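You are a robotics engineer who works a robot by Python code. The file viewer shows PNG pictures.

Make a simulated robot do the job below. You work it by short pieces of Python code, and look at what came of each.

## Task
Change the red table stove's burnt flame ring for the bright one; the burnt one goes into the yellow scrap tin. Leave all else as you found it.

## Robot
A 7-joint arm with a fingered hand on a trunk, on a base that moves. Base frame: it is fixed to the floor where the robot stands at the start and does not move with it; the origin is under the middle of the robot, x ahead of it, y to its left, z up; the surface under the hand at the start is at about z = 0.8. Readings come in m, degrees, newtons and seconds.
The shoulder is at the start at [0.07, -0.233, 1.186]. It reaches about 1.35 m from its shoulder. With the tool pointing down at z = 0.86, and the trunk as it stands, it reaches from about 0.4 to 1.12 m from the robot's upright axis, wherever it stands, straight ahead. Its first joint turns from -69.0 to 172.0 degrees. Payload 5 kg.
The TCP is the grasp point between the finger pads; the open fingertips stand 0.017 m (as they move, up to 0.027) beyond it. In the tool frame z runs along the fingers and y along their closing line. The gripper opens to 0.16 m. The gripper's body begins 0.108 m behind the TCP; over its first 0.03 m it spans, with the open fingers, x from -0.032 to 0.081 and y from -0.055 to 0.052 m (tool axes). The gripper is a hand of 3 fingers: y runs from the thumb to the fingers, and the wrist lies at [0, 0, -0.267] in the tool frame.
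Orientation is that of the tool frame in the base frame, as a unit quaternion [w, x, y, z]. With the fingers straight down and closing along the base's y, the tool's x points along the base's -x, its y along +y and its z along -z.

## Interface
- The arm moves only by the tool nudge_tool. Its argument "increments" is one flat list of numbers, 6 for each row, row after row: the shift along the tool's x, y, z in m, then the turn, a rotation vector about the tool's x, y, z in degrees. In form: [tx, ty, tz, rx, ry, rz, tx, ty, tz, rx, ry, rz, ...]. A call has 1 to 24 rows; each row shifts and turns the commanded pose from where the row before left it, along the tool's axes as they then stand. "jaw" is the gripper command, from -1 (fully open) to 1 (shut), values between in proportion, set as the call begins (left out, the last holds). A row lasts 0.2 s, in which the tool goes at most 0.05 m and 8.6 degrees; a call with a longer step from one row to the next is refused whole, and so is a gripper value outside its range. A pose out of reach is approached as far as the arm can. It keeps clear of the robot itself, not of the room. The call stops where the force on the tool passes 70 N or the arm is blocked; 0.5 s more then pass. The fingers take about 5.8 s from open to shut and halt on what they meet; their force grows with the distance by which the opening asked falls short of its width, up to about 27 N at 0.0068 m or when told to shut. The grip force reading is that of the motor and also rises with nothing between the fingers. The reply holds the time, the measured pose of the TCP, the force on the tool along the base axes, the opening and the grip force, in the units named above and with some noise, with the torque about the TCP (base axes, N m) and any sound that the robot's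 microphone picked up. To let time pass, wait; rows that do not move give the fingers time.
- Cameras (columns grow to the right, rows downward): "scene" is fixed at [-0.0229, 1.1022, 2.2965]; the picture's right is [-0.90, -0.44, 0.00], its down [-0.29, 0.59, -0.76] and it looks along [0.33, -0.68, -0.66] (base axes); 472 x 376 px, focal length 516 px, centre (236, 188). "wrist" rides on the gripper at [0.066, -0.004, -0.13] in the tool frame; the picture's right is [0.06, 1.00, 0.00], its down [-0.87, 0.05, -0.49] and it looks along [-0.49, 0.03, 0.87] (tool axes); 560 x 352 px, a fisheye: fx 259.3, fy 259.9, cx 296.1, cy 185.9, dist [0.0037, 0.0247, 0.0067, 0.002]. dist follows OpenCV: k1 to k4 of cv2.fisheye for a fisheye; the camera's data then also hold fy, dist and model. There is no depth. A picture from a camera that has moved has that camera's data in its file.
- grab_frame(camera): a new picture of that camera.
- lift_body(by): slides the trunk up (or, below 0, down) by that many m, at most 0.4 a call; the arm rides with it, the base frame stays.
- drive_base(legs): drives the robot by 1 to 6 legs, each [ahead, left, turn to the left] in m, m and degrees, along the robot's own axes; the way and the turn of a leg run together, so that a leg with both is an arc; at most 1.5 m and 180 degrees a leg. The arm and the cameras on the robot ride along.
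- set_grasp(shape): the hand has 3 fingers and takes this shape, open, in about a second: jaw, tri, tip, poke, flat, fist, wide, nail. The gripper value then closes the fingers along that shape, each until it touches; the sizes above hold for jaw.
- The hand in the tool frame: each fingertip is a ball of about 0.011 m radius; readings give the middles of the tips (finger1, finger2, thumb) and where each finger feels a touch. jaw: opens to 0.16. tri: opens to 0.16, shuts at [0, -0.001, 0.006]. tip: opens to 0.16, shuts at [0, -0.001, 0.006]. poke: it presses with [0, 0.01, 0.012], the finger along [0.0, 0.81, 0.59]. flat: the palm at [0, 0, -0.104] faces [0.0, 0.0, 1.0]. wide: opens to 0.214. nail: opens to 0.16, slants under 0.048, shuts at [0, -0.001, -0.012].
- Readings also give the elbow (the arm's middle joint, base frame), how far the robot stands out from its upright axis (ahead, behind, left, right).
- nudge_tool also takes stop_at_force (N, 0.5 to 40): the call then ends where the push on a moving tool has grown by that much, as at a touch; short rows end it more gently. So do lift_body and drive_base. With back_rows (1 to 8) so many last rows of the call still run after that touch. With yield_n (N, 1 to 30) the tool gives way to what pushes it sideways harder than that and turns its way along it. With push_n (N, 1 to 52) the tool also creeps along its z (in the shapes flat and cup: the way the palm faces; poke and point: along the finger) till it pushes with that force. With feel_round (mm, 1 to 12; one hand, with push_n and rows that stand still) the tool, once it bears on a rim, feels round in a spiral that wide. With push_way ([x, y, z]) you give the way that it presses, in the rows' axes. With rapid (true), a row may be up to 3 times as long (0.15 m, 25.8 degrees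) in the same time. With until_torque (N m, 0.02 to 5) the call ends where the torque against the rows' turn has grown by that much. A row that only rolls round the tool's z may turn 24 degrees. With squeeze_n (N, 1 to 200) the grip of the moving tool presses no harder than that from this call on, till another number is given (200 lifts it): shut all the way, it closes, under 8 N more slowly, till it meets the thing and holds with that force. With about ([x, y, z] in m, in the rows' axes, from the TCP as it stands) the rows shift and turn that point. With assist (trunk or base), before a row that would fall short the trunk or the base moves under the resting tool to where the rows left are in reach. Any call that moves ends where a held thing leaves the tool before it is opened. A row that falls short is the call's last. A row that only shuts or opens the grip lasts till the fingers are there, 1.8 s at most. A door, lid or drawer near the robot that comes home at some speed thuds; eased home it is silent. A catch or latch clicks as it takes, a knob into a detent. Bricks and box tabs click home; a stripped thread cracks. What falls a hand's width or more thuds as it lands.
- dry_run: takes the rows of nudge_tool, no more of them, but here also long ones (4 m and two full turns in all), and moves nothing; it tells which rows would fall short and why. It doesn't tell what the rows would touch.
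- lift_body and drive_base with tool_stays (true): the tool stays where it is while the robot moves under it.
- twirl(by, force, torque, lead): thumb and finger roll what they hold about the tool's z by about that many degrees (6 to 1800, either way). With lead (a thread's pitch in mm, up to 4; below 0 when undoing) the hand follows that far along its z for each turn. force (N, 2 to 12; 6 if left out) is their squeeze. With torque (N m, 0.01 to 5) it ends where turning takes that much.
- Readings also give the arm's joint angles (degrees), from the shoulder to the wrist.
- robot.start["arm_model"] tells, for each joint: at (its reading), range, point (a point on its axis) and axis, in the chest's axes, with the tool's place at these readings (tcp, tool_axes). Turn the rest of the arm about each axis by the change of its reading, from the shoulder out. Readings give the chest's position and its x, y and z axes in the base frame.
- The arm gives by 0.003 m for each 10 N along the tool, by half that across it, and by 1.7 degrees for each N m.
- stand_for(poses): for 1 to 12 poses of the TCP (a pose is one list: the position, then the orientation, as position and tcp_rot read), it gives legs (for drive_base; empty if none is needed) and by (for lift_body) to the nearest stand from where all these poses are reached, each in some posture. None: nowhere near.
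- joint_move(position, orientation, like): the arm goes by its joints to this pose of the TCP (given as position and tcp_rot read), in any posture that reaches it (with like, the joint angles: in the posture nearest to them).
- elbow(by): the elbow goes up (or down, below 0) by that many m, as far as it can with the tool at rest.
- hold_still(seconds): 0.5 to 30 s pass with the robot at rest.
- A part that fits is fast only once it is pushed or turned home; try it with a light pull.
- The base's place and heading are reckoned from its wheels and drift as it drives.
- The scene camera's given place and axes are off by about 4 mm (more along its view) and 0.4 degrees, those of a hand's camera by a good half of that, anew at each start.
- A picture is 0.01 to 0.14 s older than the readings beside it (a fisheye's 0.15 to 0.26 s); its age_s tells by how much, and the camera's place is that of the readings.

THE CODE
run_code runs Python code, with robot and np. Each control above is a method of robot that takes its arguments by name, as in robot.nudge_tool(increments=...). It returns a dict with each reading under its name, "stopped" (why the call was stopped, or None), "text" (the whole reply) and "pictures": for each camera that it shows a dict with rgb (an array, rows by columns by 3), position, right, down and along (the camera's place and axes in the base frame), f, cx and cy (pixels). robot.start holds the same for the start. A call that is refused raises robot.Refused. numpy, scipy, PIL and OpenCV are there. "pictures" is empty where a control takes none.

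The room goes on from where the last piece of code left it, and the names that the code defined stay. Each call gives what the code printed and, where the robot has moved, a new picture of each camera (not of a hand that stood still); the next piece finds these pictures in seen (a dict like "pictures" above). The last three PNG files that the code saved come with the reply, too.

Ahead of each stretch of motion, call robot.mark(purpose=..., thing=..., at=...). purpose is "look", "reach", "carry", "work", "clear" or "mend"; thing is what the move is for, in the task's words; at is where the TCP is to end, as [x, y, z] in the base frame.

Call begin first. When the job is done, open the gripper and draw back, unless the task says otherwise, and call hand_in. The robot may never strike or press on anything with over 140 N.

Request:
begin()

```text
The code runs in /workdir/runs/start0.
clock: 0.0
position: [0.4827, -0.6387, 1.024]
tcp_rot: [0.0, 0.0, 1.0, 0.001]
wrist_force: [0.9, 0.4, -0.6]
moment: [0.02, -0.01, -0.03]
opening: 0.16
grip_force: 0.1
shape: jaw
fingertips: [[0.0152, 0.0899, 0.0068], [-0.0152, 0.0898, 0.0076], [-0.0006, -0.0917, 0.0047]]
joint angles: [9.0, 120.9, -10.0, 120.5, -73.9, 25.9, 29.0]
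elbow: [0.0621, -0.7159, 1.4718]
trunk travel left (down, up): [-0.576, 0.364]
robot x, y, heading: [0.0028, 0.0012, -0.1]
stands out: [0.54, 0.28, 0.28, 0.825]
chest position: [0.0027, -0.006, 1.1859]
chest axes: [[1.0, 0.0, -0.0018], [0.0, 1.0, 0.0059], [0.0018, -0.0059, 1.0]]
at 0 s; pictures: scene, wrist
```

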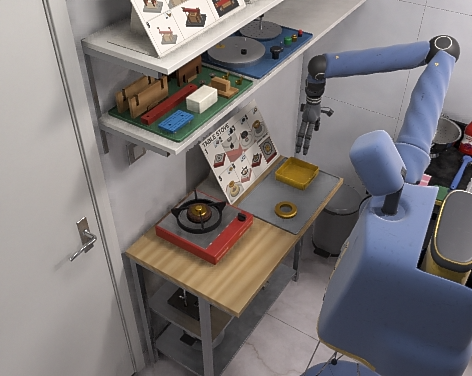

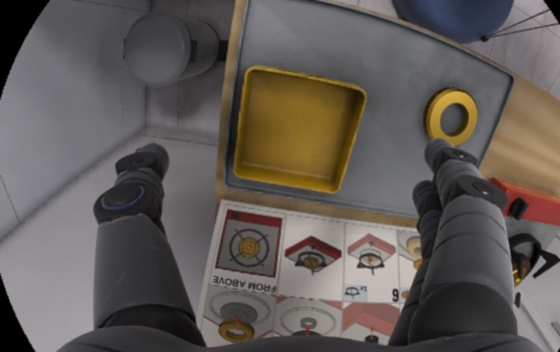

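```python
from PIL import Image
import cv2
print(robot.start.keys())
for k,v in robot.start['pictures'].items():
    print(k,{a:b for a,b in v.items() if a!='rgb'})
print(robot.start['arm_model'])
s=robot.start['pictures']['scene']['rgb']
Image.fromarray(s).crop((130,90,360,290)).resize((1380,1200),Image.LANCZOS).save('a.png')
w=robot.start['pictures']['wrist']['rgb']
Image.fromarray(w).rotate(180).resize((1680,1056),Image.LANCZOS).save('b.png')
```

```text
dict_keys(['stopped', 'text', 'clock', 'position', 'tcp_rot', 'wrist_force', 'moment', 'opening', 'grip_force', 'shape', 'fingertips', 'joint angles', 'elbow', 'trunk travel left (down, up)', 'robot x, y, heading', 'stands out', 'chest position', 'chest axes', 'pictures', 'arm_model'])
scene {'position': array([-0.0229,  1.1022,  2.2965]), 'right': array([-0.8986, -0.4388,  0.    ]), 'down': array([-0.2875,  0.5889, -0.7553]), 'along': array([ 0.3314, -0.6788, -0.6553]), 'f': 516.5, 'cx': 236.0, 'cy': 188.0, 'age_s': 0.082}
wrist {'position': array([ 0.4162, -0.6448,  1.1548]), 'right': array([-0.062 ,  0.9981,  0.0015]), 'down': array([0.8696, 0.0533, 0.4908]), 'along': array([ 0.4898,  0.0317, -0.8713]), 'f': 259.3, 'cx': 296.1, 'cy': 185.9, 'fy': 259.9, 'dist': array([0.0037, 0.0247, 0.0067, 0.002 ]), 'model': 'fisheye', 'age_s': 0.219}
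{'at': [9.04, 120.88, -9.99, 120.47, -73.93, 25.89, 28.98], 'range': [[-66.0, 170.0], [-23.0, 147.0], [-147.0, 147.0], [2.0, 144.0], [-84.0, 84.0], [-115.0, 115.0], [-172.0, 172.0]], 'point': [[0.0678, -0.1383, 0.0015], [0.0678, -0.2262, 0.002], [0.0541, -0.3703, 0.0882], [0.0595, -0.7099, 0.2897], [0.4576, -0.588, 0.2002], [0.4777, -0.6249, 0.1159], [0.4779, -0.6255, 0.0609]], 'axis': [[0.0, -1.0, 0.0059], [-0.9873, -0.0009, -0.1589], [-0.0816, -0.8553, 0.5117], [0.0369, 0.5105, 0.8591], [0.4347, -0.7823, 0.4462], [0.8748, 0.4844, -0.0031], [0.0025, -0.0108, -0.9999]], 'slides': [False, False, False, False, False, False, False], 'tcp': [0.4784, -0.6278, -0.1508], 'tool_axes': [[-1.0, 0.0, -0.0025], [0.0, 0.9999, -0.0108], [0.0025, -0.0108, -0.9999]]}
at 0 s; pictures: a.png, b.png
```

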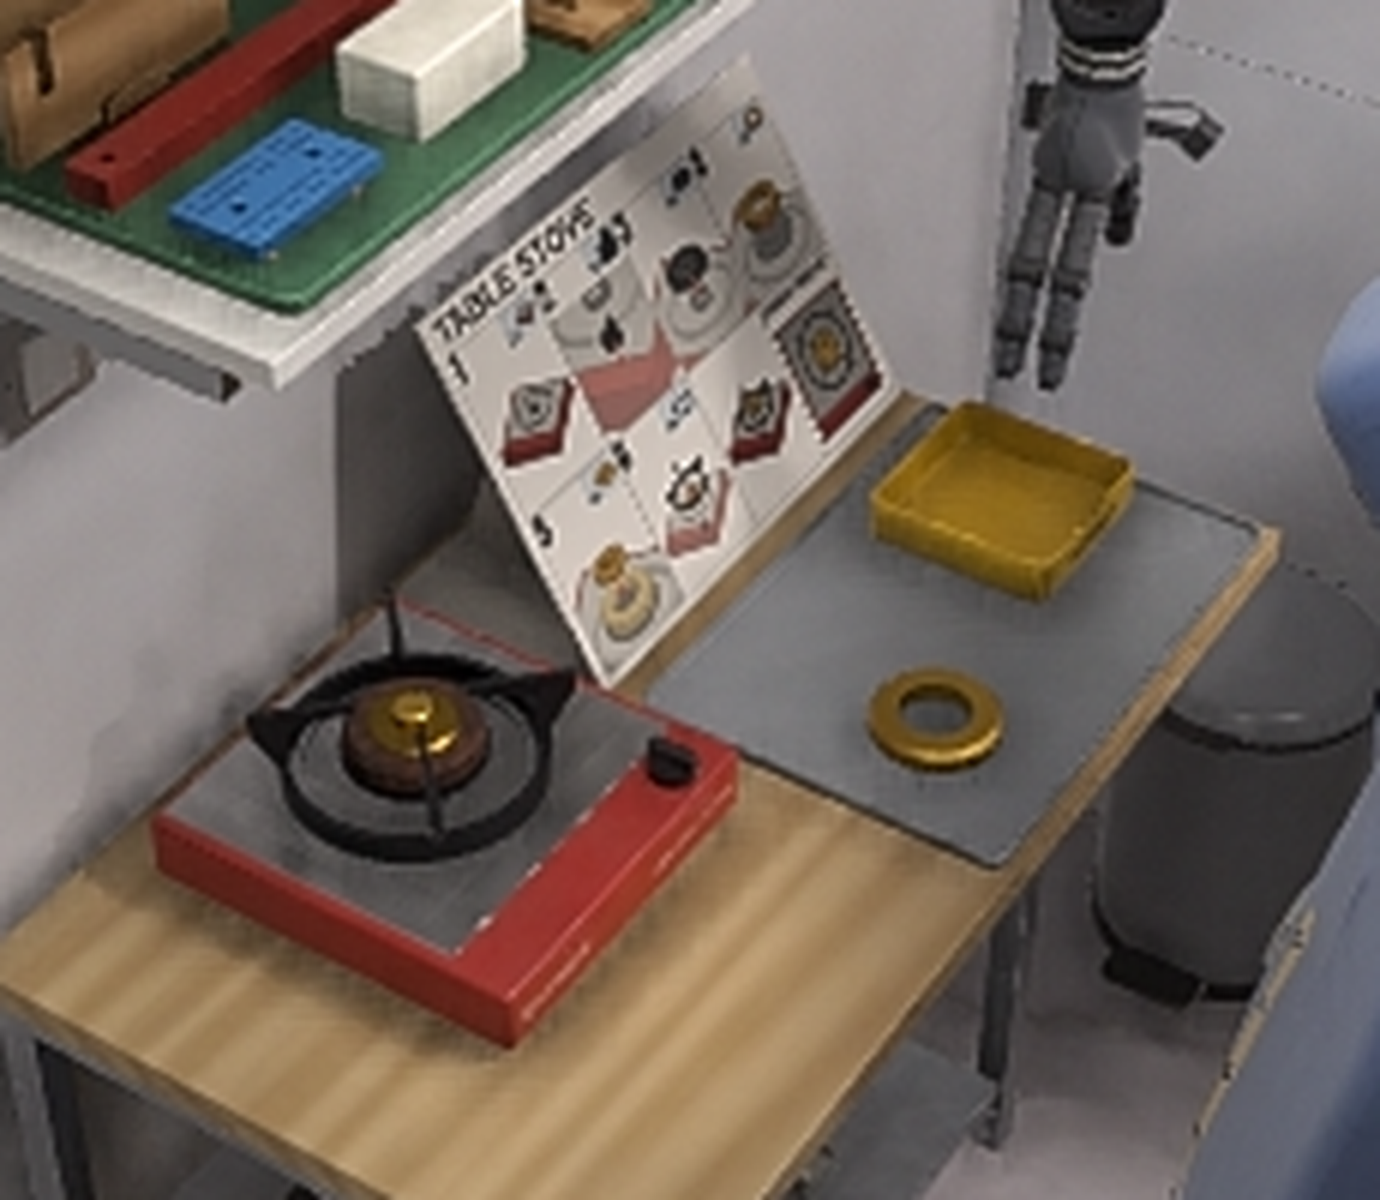

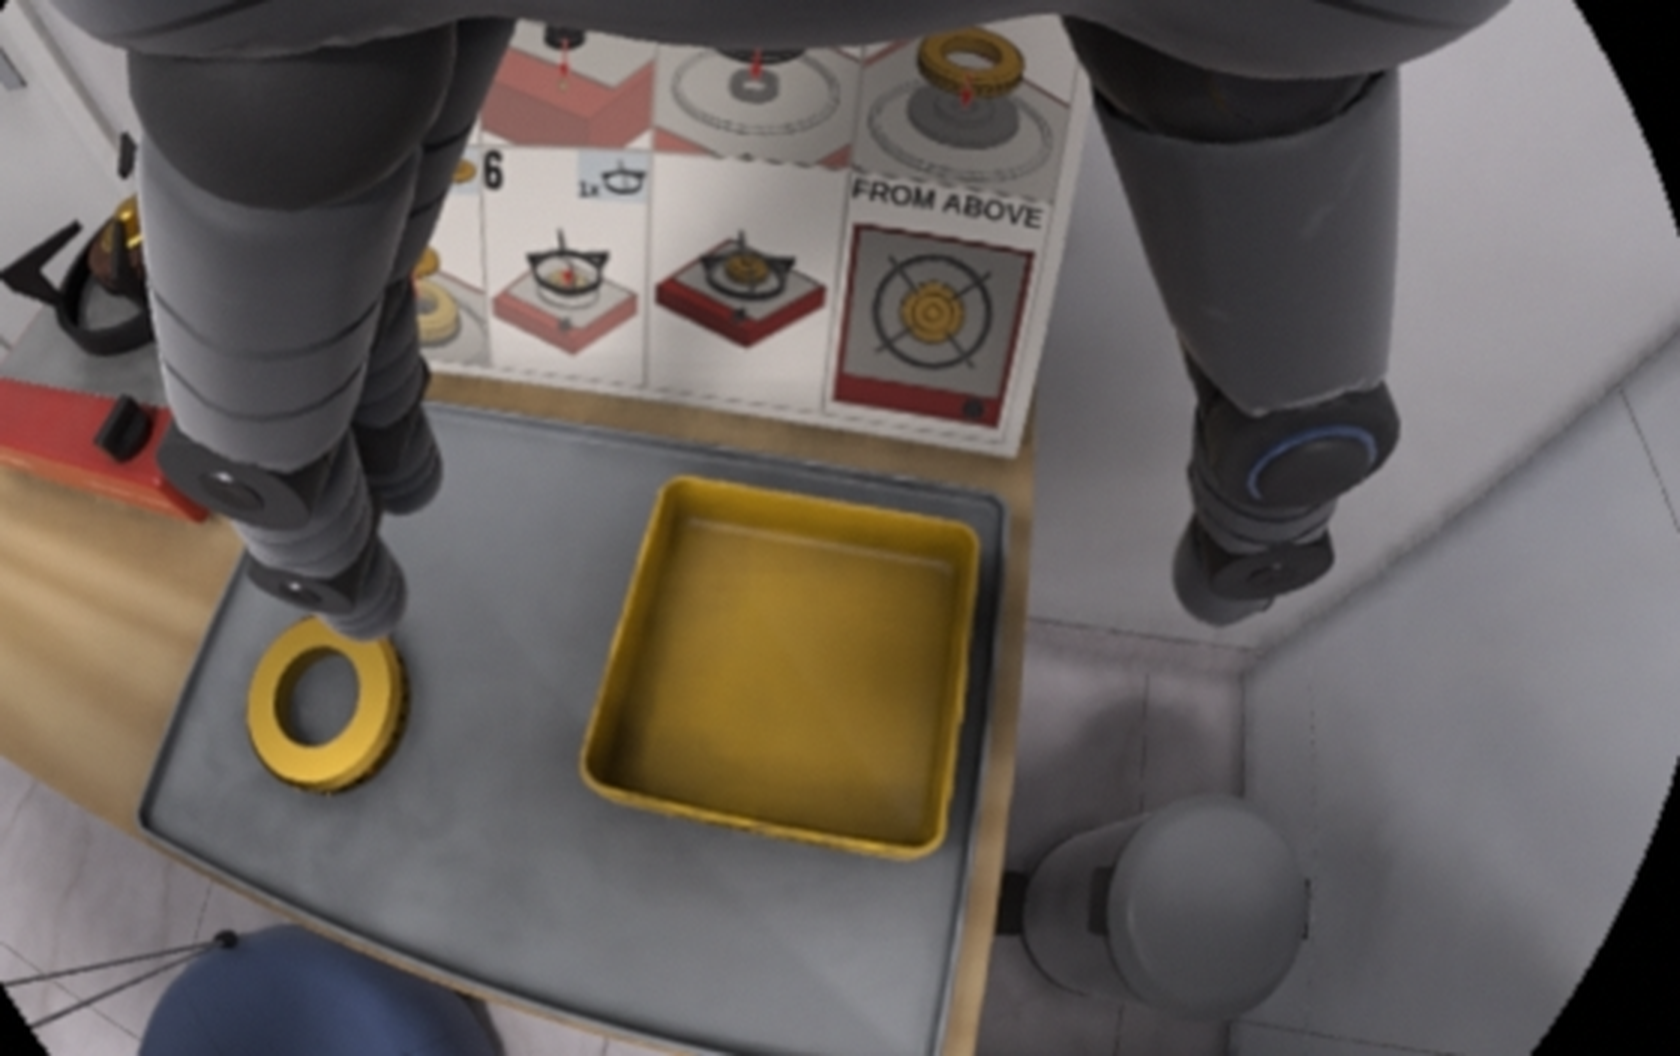

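```python
from scipy.spatial.transform import Rotation as Rot
from scipy.optimize import least_squares
def grab(cam,n=6):
    ps=[robot.grab_frame(camera=cam) for i in range(n)]
    pp=[p['pictures'][cam] for p in ps]
    d=dict(pp[-1]); d['rgb']=np.mean([p['rgb'].astype(float) for p in pp],0).round().astype(np.uint8)
    for k in ['position','right','down','along']:
        d[k]=np.mean([p[k] for p in pp],0)
    return d
def ray(c,u,v):
    x=(u-c['cx'])/c['f']; y=(v-c['cy'])/c.get('fy',c['f'])
    if 'dist' in c:
        td=np.hypot(x,y); k=c['dist']; t=td
        for i in range(20):
            f=t*(1+k[0]*t**2+k[1]*t**4+k[2]*t**6+k[3]*t**8)-td
            df=1+3*k[0]*t**2+5*k[1]*t**4+7*k[2]*t**6+9*k[3]*t**8
            t-=f/df
        d=np.array([x/max(td,1e-9)*np.sin(t),y/max(td,1e-9)*np.sin(t),np.cos(t)])
    else: d=np.array([x,y,1.])
    r=d[0]*np.array(c['right'])+d[1]*np.array(c['down'])+d[2]*np.array(c['along'])
    return r/np.linalg.norm(r)
def onz(c,u,v,z):
    r=ray(c,u,v); p=np.array(c['position']); return p+r*(z-p[2])/r[2]
def proj(c,P):
    P=np.asarray(P,float); d=P-np.array(c['position'])
    x=d@np.array(c['right']); y=d@np.array(c['down']); z=d@np.array(c['along'])
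    if 'dist' in c:
        r=np.hypot(x,y); t=np.arctan2(r,z); k=c['dist']
        td=t*(1+k[0]*t**2+k[1]*t**4+k[2]*t**6+k[3]*t**8)
        return np.stack([c['cx']+c['f']*td*x/np.maximum(r,1e-9),c['cy']+c['fy']*td*y/np.maximum(r,1e-9)],-1)
    return np.stack([c['cx']+c['f']*x/z,c['cy']+c['f']*y/z],-1)
def tri(obs):
    A=np.zeros((3,3)); b=np.zeros(3)
    for c,u,v in obs:
        r=ray(c,u,v); M=np.eye(3)-np.outer(r,r); A+=M; b+=M@np.array(c['position'])
    P=np.linalg.solve(A,b)
    return P,[np.round(proj(c,P)-[u,v],1) for c,u,v in obs]
def crop(c,box,k,name,pts=None,grid=10):
    x0,y0,x1,y1=box
    im=cv2.resize(c['rgb'][y0:y1,x0:x1],None,fx=k,fy=k,interpolation=cv2.INTER_CUBIC).copy()
    if grid:
        for x in range((x0+grid-1)//grid*grid,x1,grid):
            X=int((x-x0+.5)*k); cv2.line(im,(X,0),(X,10),(0,255,255),1); cv2.putText(im,str(x),(X-12,22),0,0.4,(0,255,255),1)
        for y in range((y0+grid-1)//grid*grid,y1,grid):
            Y=int((y-y0+.5)*k); cv2.line(im,(0,Y),(10,Y),(0,255,255),1); cv2.putText(im,str(y),(12,Y+4),0,0.4,(0,255,255),1)
    if pts is not None:
        for q in proj(c,np.array(pts).reshape(-1,3)):
            cv2.circle(im,(int((q[0]-x0+.5)*k),int((q[1]-y0+.5)*k)),1,(0,255,0),-1)
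    Image.fromarray(im).save(name)
def ortho(c,z,xr,yr,res,name=None,step=0.05):
    xs=np.arange(xr[1],xr[0],-res); ys=np.arange(yr[1],yr[0],-res)
    X,Y=np.meshgrid(xs,ys,indexing='ij')
    q=proj(c,np.stack([X,Y,np.full_like(X,z)],-1)).astype(np.float32)
    im=cv2.remap(c['rgb'],q[...,0],q[...,1],cv2.INTER_CUBIC)
    if name:
        im=im.copy()
        for x in np.arange(np.ceil(xr[0]/step)*step,xr[1],step):
            i=int((xr[1]-x)/res); cv2.putText(im,'%.2f'%x,(2,i+4),0,0.45,(0,255,255),1)
            for y in np.arange(np.ceil(yr[0]/step)*step,yr[1],step):
                j=int((yr[1]-y)/res); cv2.drawMarker(im,(j,i),(0,255,255),0,5,1)
        for y in np.arange(np.ceil(yr[0]/step)*step,yr[1],step):
            j=int((yr[1]-y)/res); cv2.putText(im,'%.2f'%y,(j-16,12),0,0.45,(0,255,255),1)
        Image.fromarray(im).save(name)
    return im
S0=grab('scene',10); W0=grab('wrist',8)
crop(S0,(140,180,270,275),10,'a.png')
crop(S0,(190,95,350,240),8,'b.png')
crop(W0,(200,0,560,352),4,'c.png',grid=20)
print(tri([(S0,285.6,208.5),(W0,453.5,117)]))
```

```text
(array([ 0.47838711, -0.40446867,  0.81587776]), [array([0.8, 0.3]), array([-0.1,  2.3])])
at 0 s; pictures: a.png, b.png, c.png
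```

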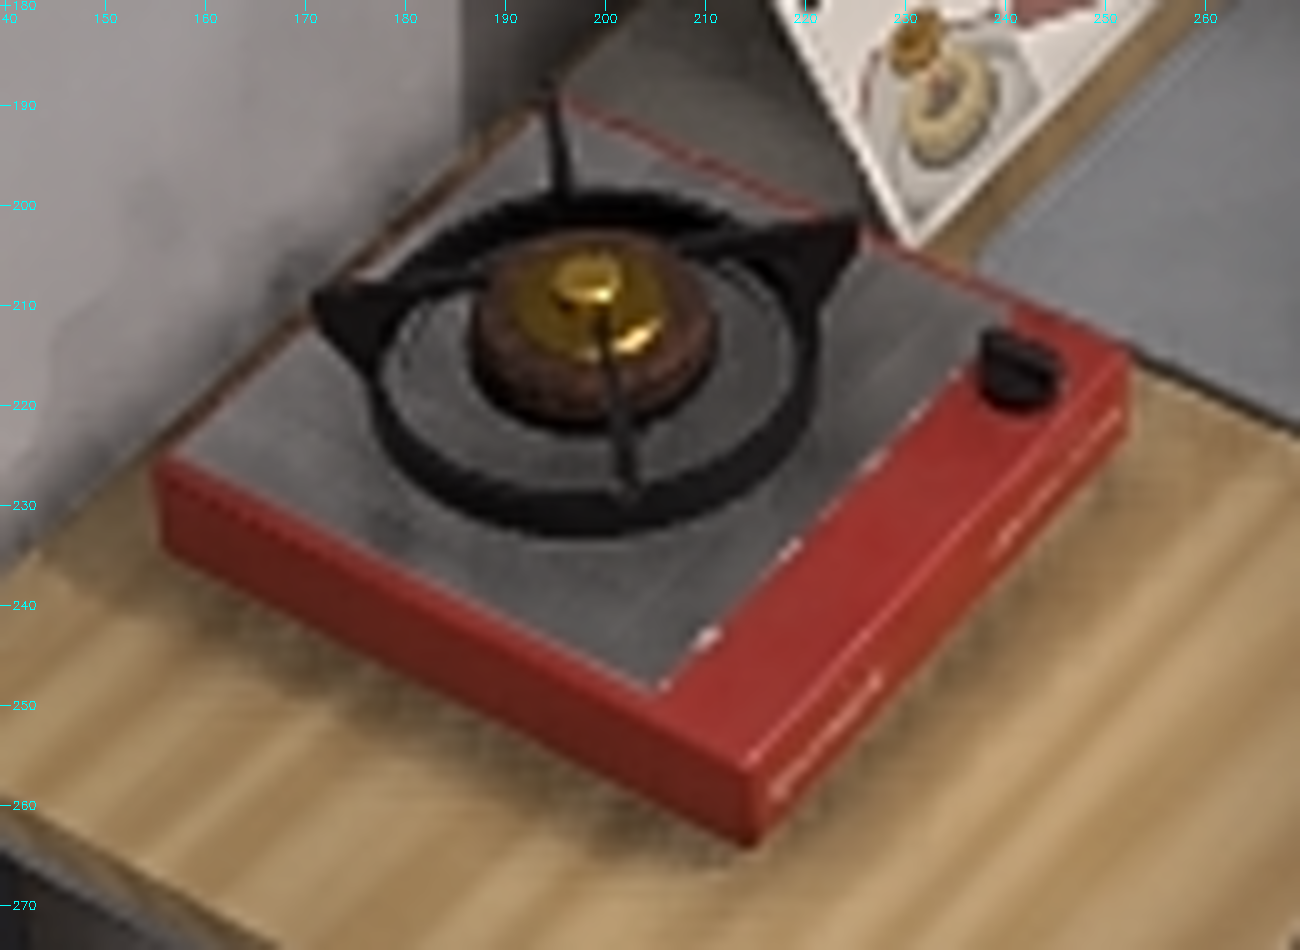

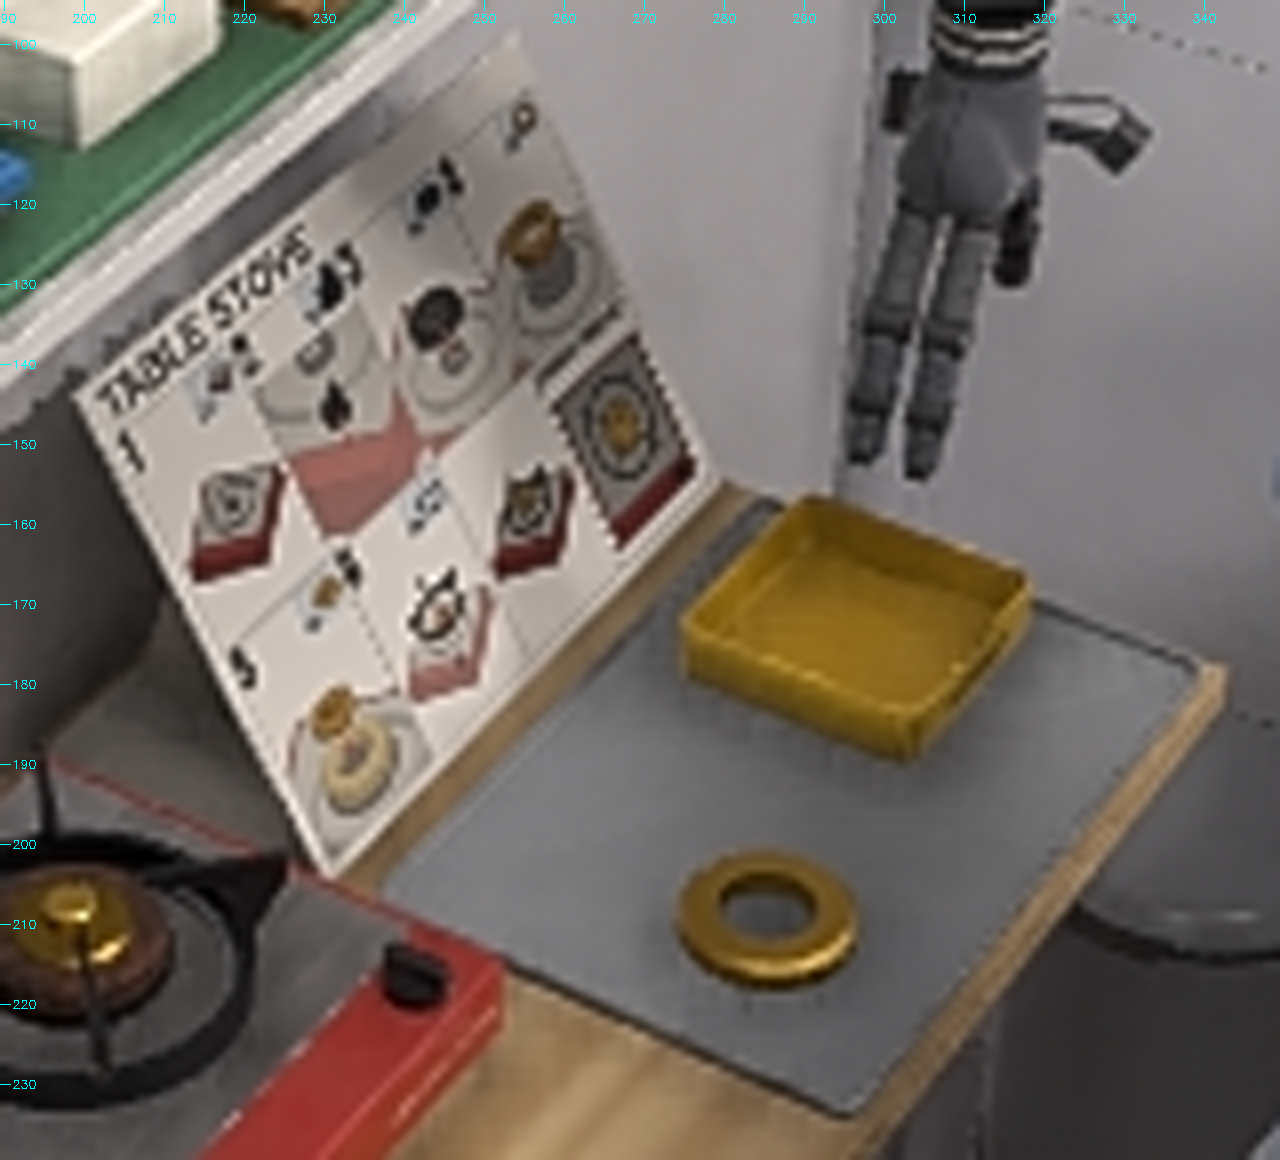

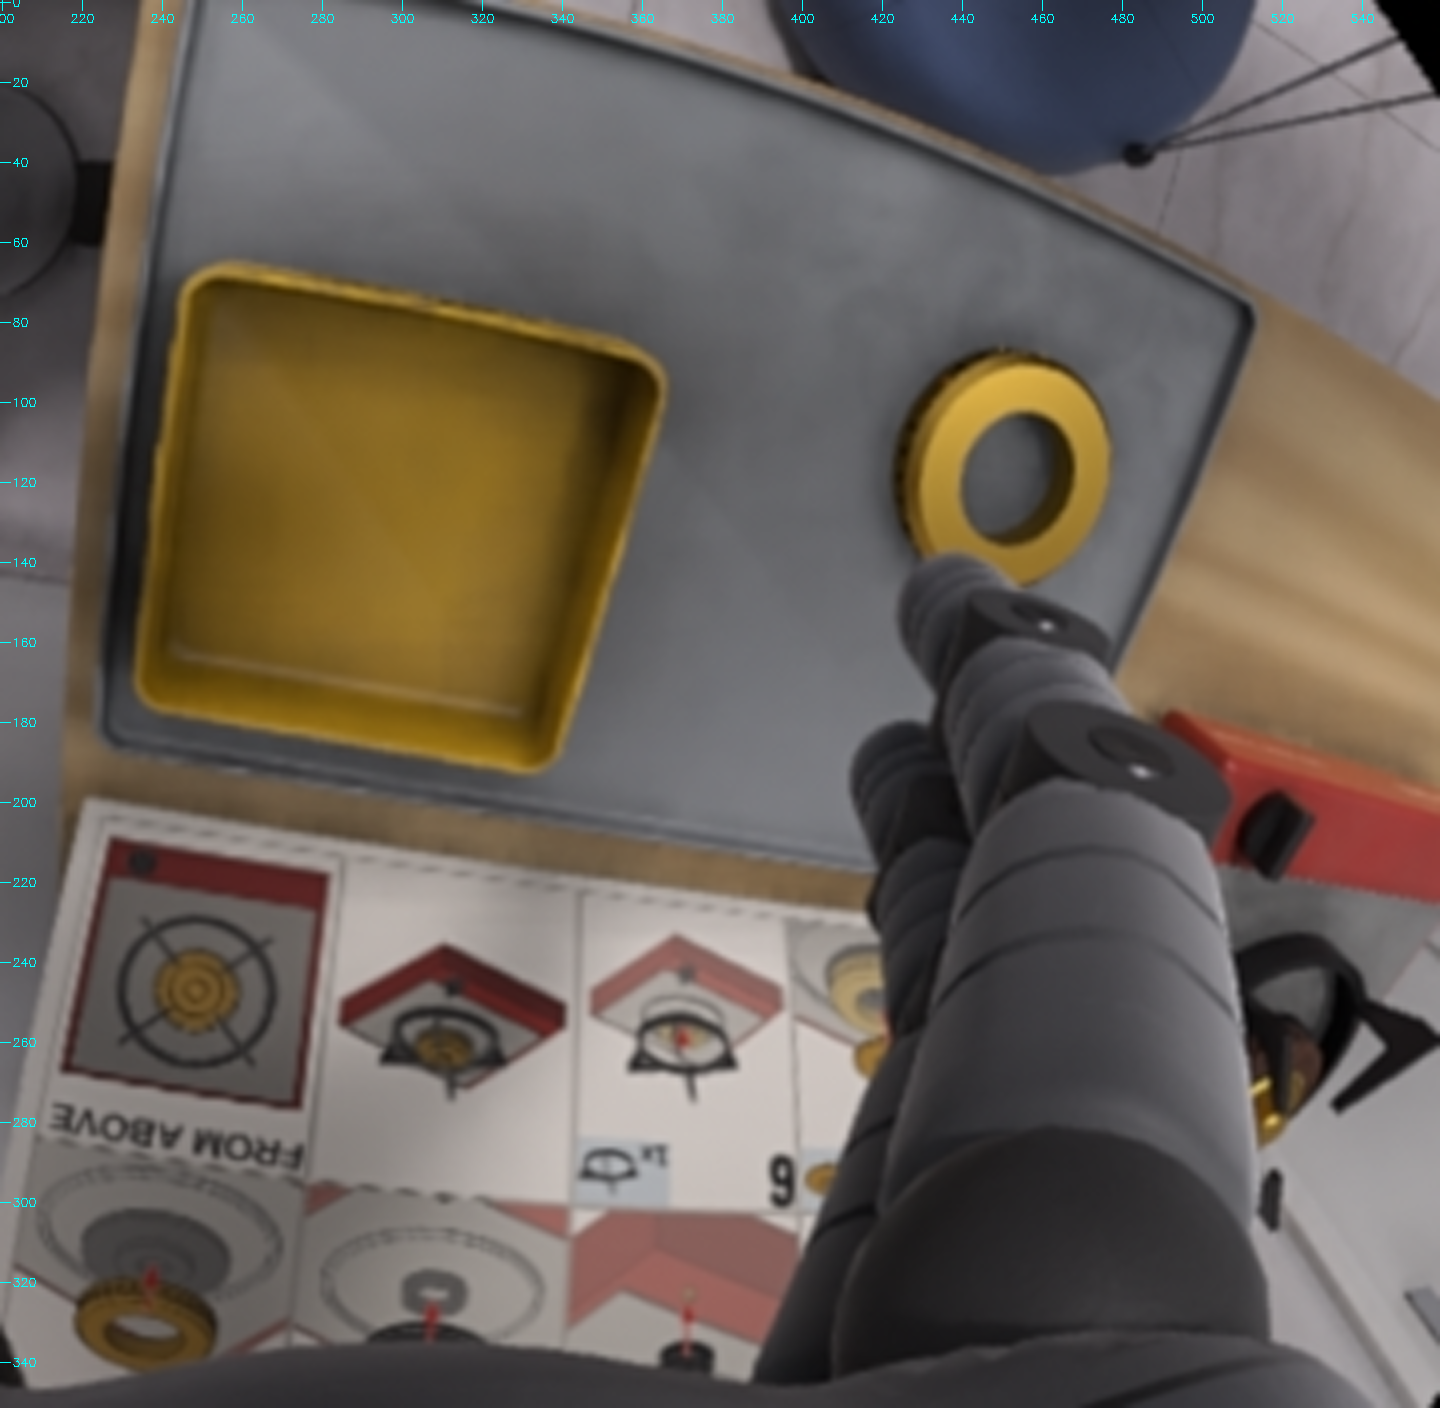

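```python
np.set_printoptions(precision=4,suppress=True)
for n,a,b in [('tray corner',(295.5,234),(513,79)),('card br',(279.8,154),(221,199)),('tin c1',(303.5,183),(364,90)),('tin c2',(318,166.5),(247,68)),('tin c3',(290,156.5),(235,175.5)),('tin c4',(274.7,172),(337,191)),('stove top corner',(252.3,214.5),(507,190.5)),('stove bottom corner',(252.3,222.5),(493,177.5)),('knob',(241.3,214.5),(522,210)),('prong out',(202.3,221.5),(559,259)),('prong in',(199.8,211),(534,277)),('tray c',(284.5,156.5),(225.5,186))]:
    print(n,tri([(S0,*a),(W0,*b)]))
ortho(S0,0.80,(0.25,1.05),(-0.85,0.3),0.001,'a.png')
ortho(S0,0.85,(0.45,0.95),(-0.4,0.1),0.0005,'b.png')
ortho(W0,0.80,(0.25,1.05),(-0.85,0.3),0.001,'c.png')
```

```text
tray corner (array([ 0.3939, -0.2943,  0.8059]), [array([ 0.1, -0. ]), array([-0. ,  0.3])])
card br (array([ 0.6492, -0.7549,  0.8042]), [array([0.5, 0.5]), array([-0.5,  1.9])])
tin c1 (array([ 0.458 , -0.5594,  0.845 ]), [array([1. , 0.3]), array([0.2, 3.7])])
tin c2 (array([ 0.4409, -0.6999,  0.8427]), [array([0.9, 0.1]), array([0.7, 3.3])])
tin c3 (array([ 0.5865, -0.7205,  0.8354]), [array([0.4, 0.2]), array([-0.2,  1.4])])
tin c4 (array([ 0.6012, -0.5752,  0.8421]), [array([0.7, 0.5]), array([-0.4,  2.7])])
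stove top corner (array([ 0.5737, -0.2726,  0.8552]), [array([0.4, 0.2]), array([-0.1,  1.1])])
stove bottom corner (array([ 0.5722, -0.2722,  0.8109]), [array([0.5, 0.3]), array([-0.1,  1.2])])
knob (array([ 0.6019, -0.2325,  0.8759]), [array([0.8, 0.6]), array([-0.3,  2.3])])
prong out (array([ 0.6919, -0.0838,  0.9264]), [array([1.2, 1.3]), array([-0.5,  3.3])])
prong in (array([ 0.7337, -0.1339,  0.9245]), [array([0.5, 0.6]), array([-0.3,  1.4])])
tray c (array([ 0.6213, -0.7439,  0.8071]), [array([0.4, 0.3]), array([-0.3,  1.5])])
at 0 s; pictures: a.png, b.png, c.png
```

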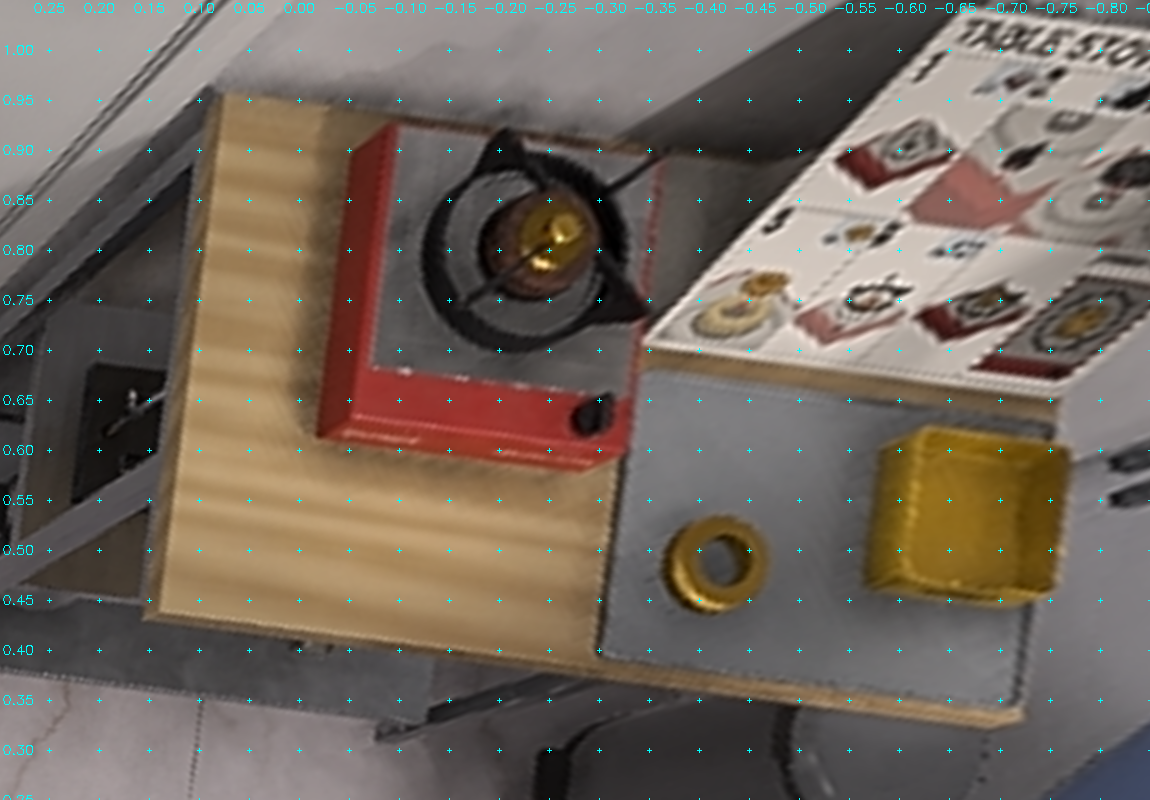

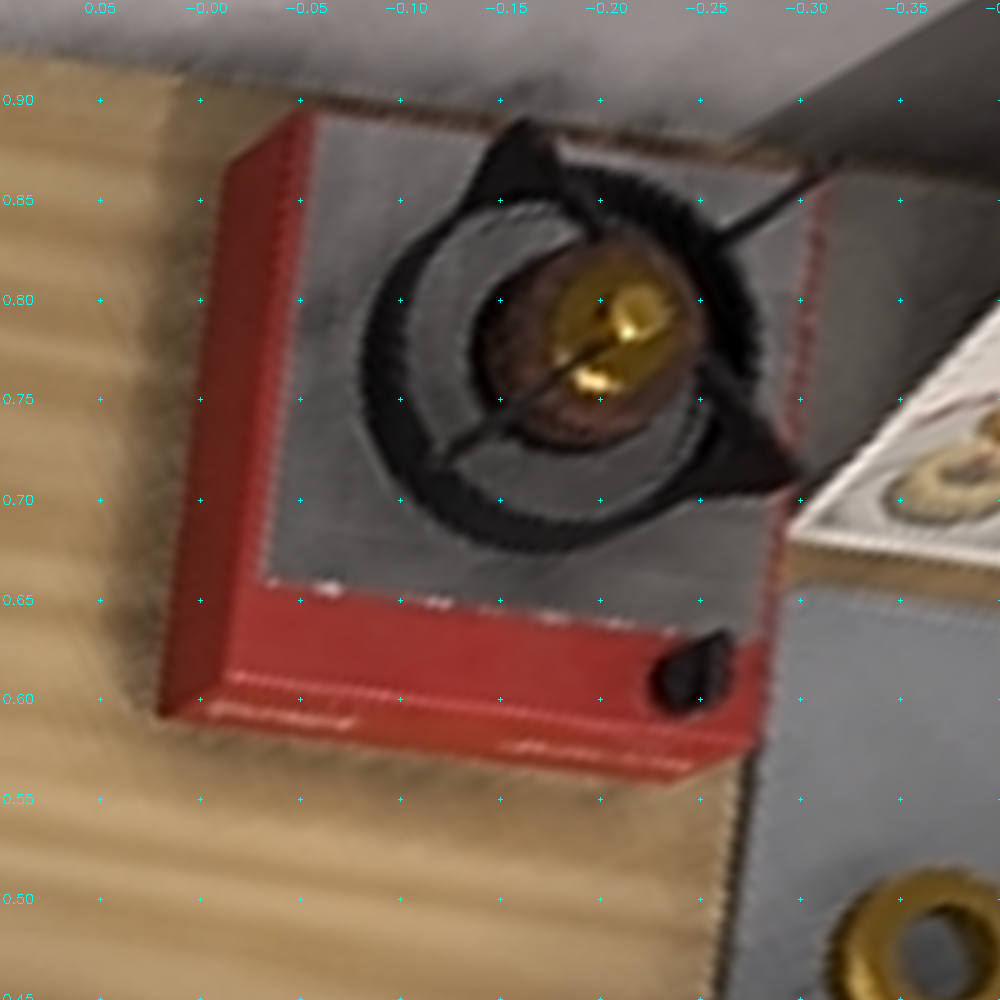

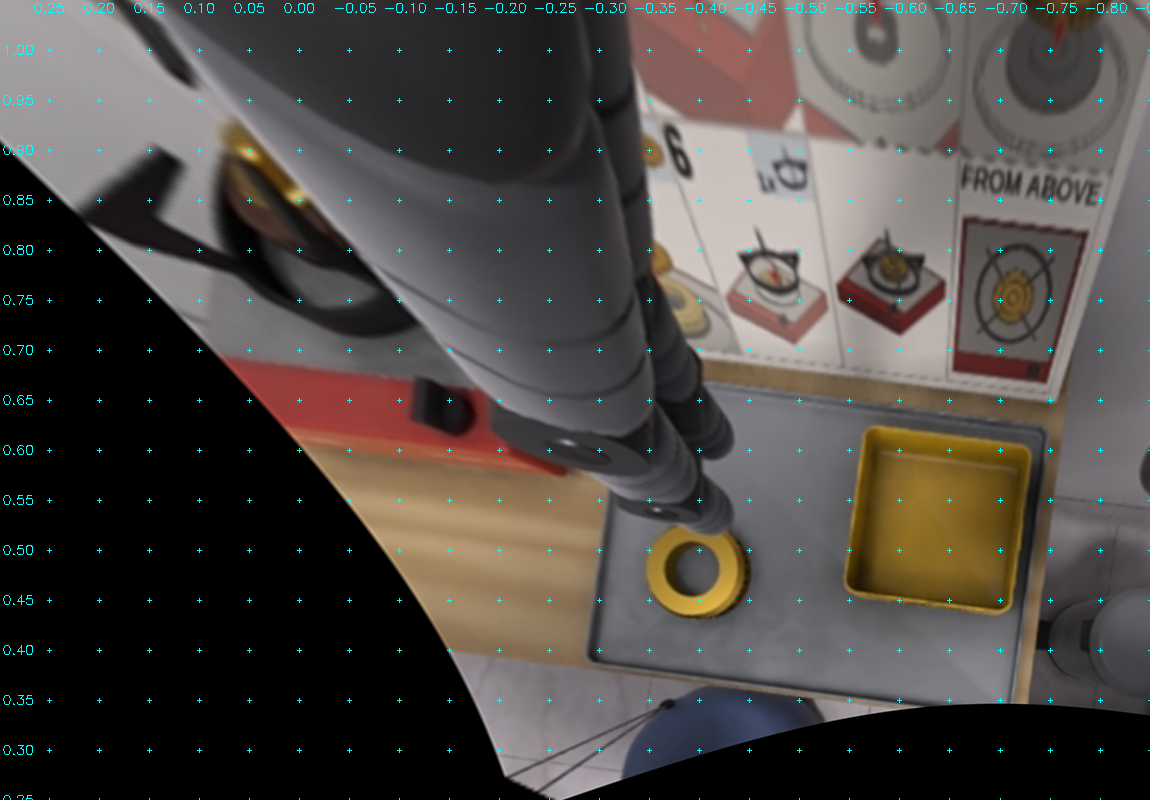

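```python
crop(S0,(70,20,230,180),8,'a.png')
crop(S0,(200,0,472,180),5,'b.png',grid=20)
crop(S0,(60,150,330,376),5,'c.png',grid=20)
```

```text
at 0 s; pictures: a.png, b.png, c.png
```

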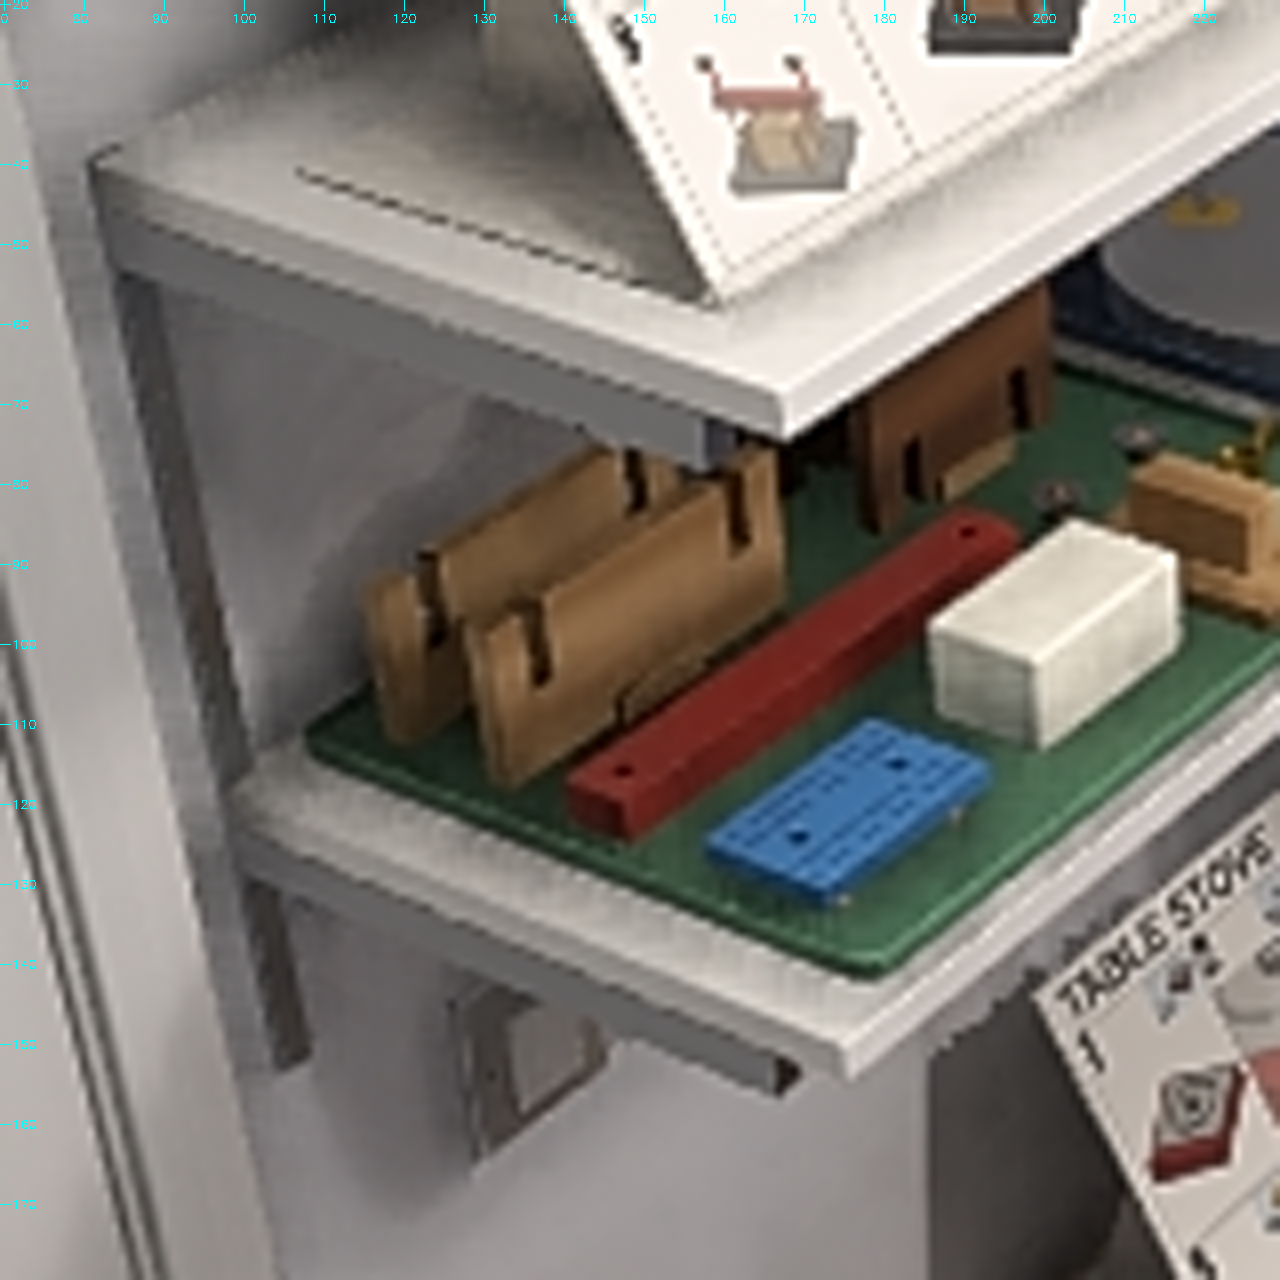

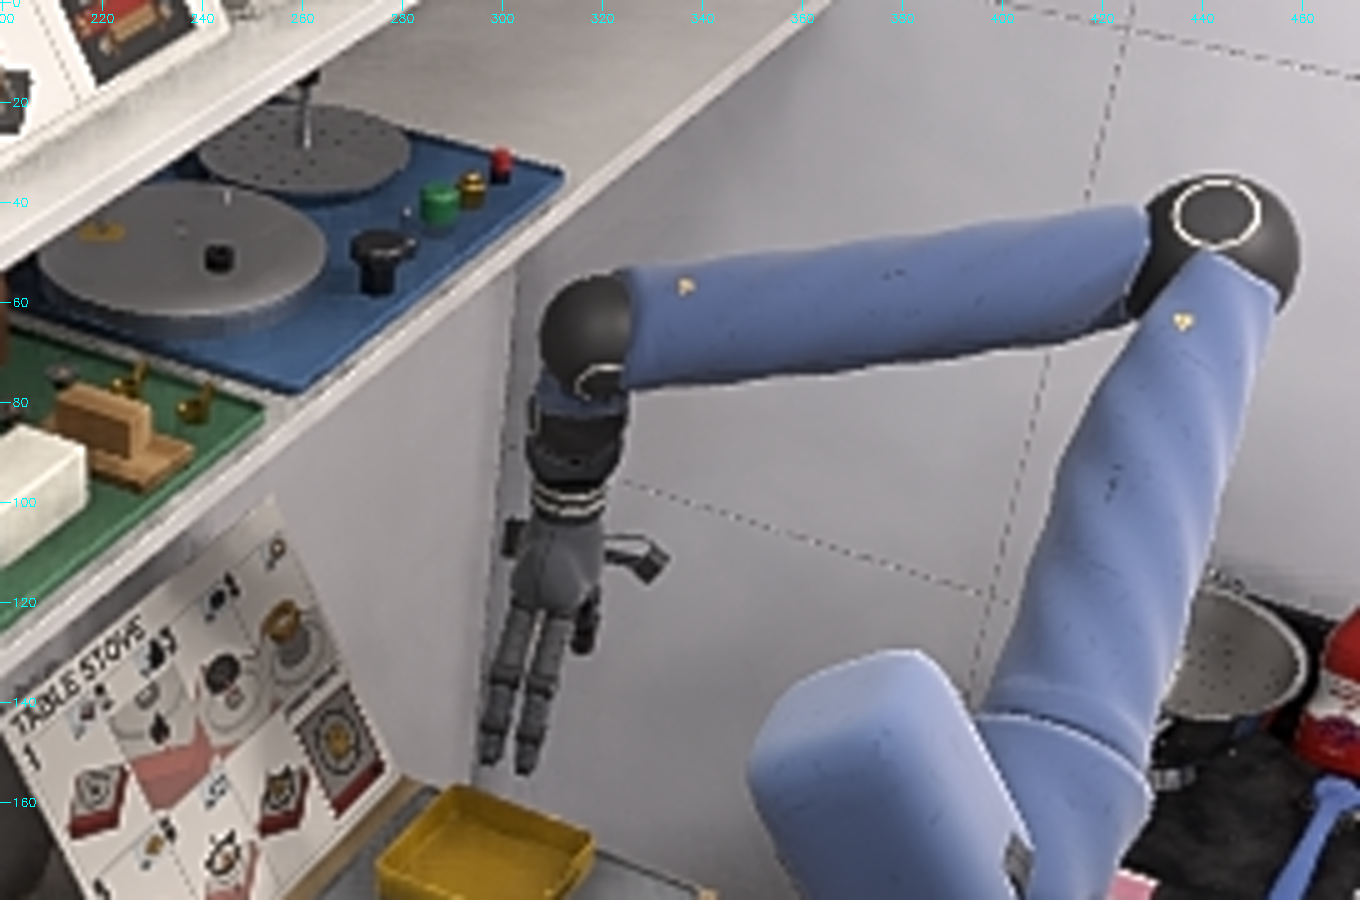

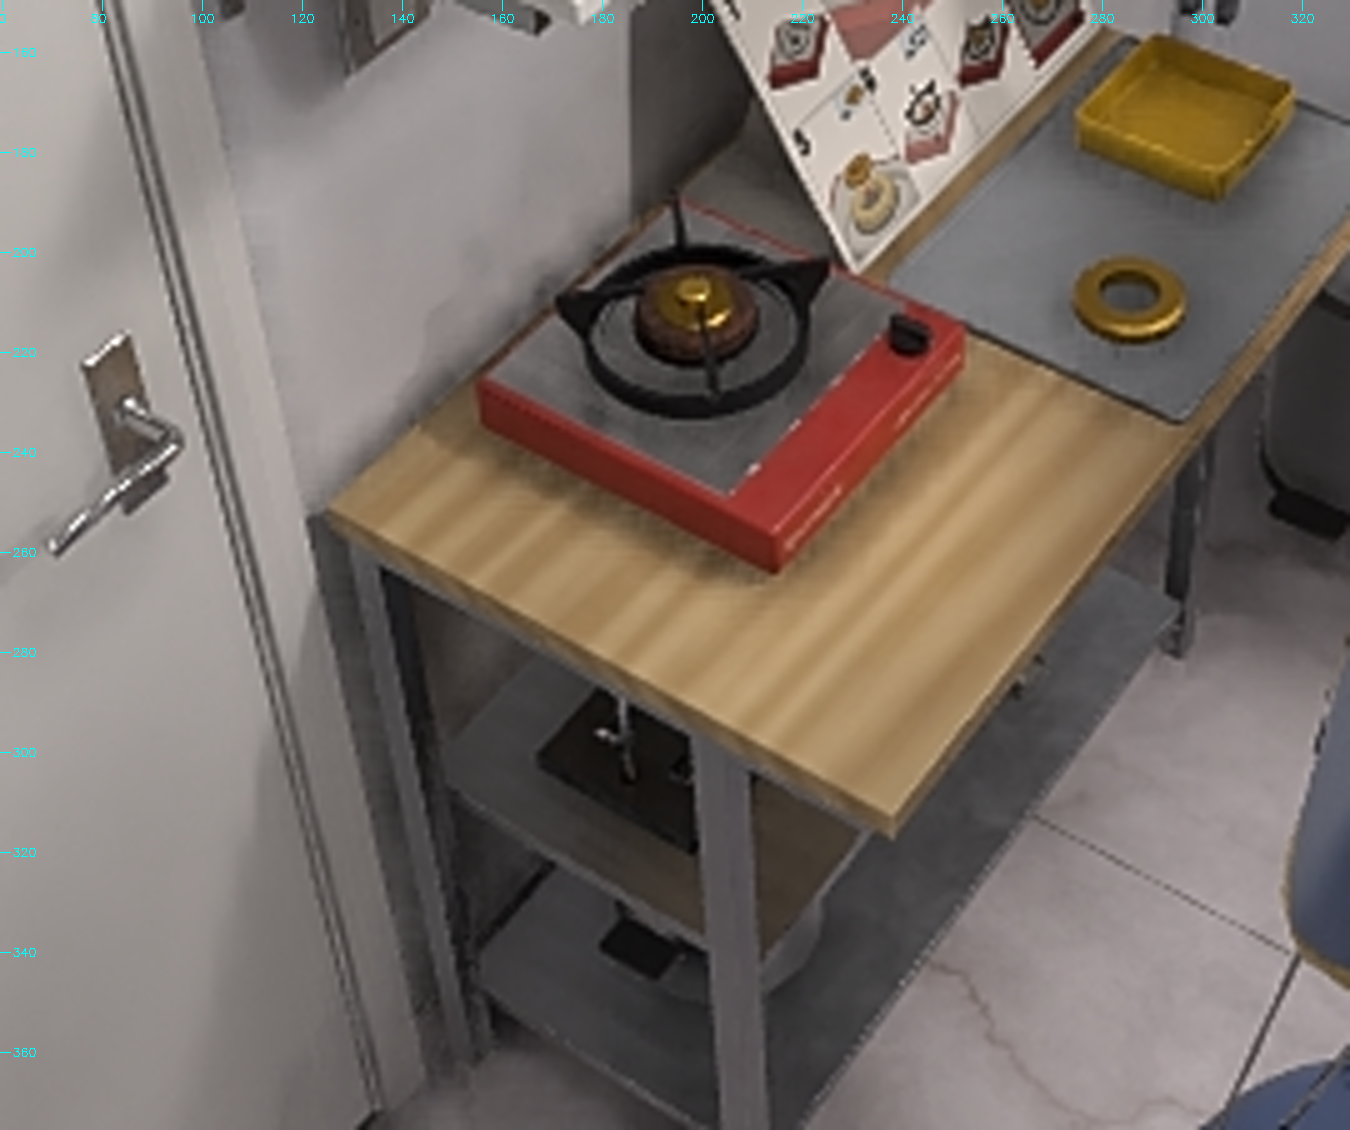

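```python
A=onz(S0,124.5,251,0.8); B=onz(S0,238.5,313,0.8); C=onz(S0,342.5,178,0.8)
print(A,B,C)
ey=(B-C)/np.linalg.norm(B-C); ex=np.array([ey[1],-ey[0],0]); print(ex,ey,np.degrees(np.arctan2(ex[1],ex[0])),(A-B)/np.linalg.norm(A-B))
p=S0['position']
for gap in [0,0.02,0.04]:
    for n,bk,fr,far in [('low',(97.5,120),(175.5,150),(362,0)),('up',(81,41),(167.5,68.5),(277,0))]:
        r=ray(S0,*bk); t=((A-p)@ex+gap)/(r@ex); P=p+t*r
        F=onz(S0,*fr,P[2]); G=onz(S0,*far,P[2])
        print(gap,n,P,F,G,'depth',(P-F)@ex)
r=ray(S0,199,143.5); cb=onz(S0,230.5,204,0.802); t=((cb-p)@ey)/(r@ey); print('card',cb,p+t*r)
```

```text
[0.9588 0.0766 0.8   ] [0.4368 0.1408 0.8   ] [ 0.3314 -0.7213  0.8   ]
[ 0.9926 -0.1214  0.    ] [0.1214 0.9926 0.    ] -6.973115786212591 [ 0.9925 -0.1222  0.    ]
0 low [0.9586 0.0749 1.4024] [0.6596 0.1023 1.4024] [ 0.4868 -1.2488  1.4024] depth 0.30011026202077806
0 up [0.9586 0.0749 1.6636] [0.6581 0.1054 1.6636] [ 0.5839 -0.4418  1.6636] depth 0.3019736484432549
0.02 low [0.9765 0.0562 1.3861] [0.672  0.0841 1.3861] [ 0.496  -1.2916  1.3861] depth 0.3055719386822128
0.02 up [0.9765 0.0562 1.6521] [0.6705 0.0873 1.6521] [ 0.595  -0.4699  1.6521] depth 0.30746923668794024
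0.04 low [0.9943 0.0375 1.3699] [0.6845 0.0659 1.3699] [ 0.5053 -1.3344  1.3699] depth 0.31103361534364743
0.04 up [0.9943 0.0375 1.6406] [0.6829 0.0691 1.6406] [ 0.606  -0.498   1.6406] depth 0.31296482493262556
card [ 0.7083 -0.3421  0.802 ] [ 0.8582 -0.3604  1.0599]
at 0 s; pictures: none, as the robot has not moved
```

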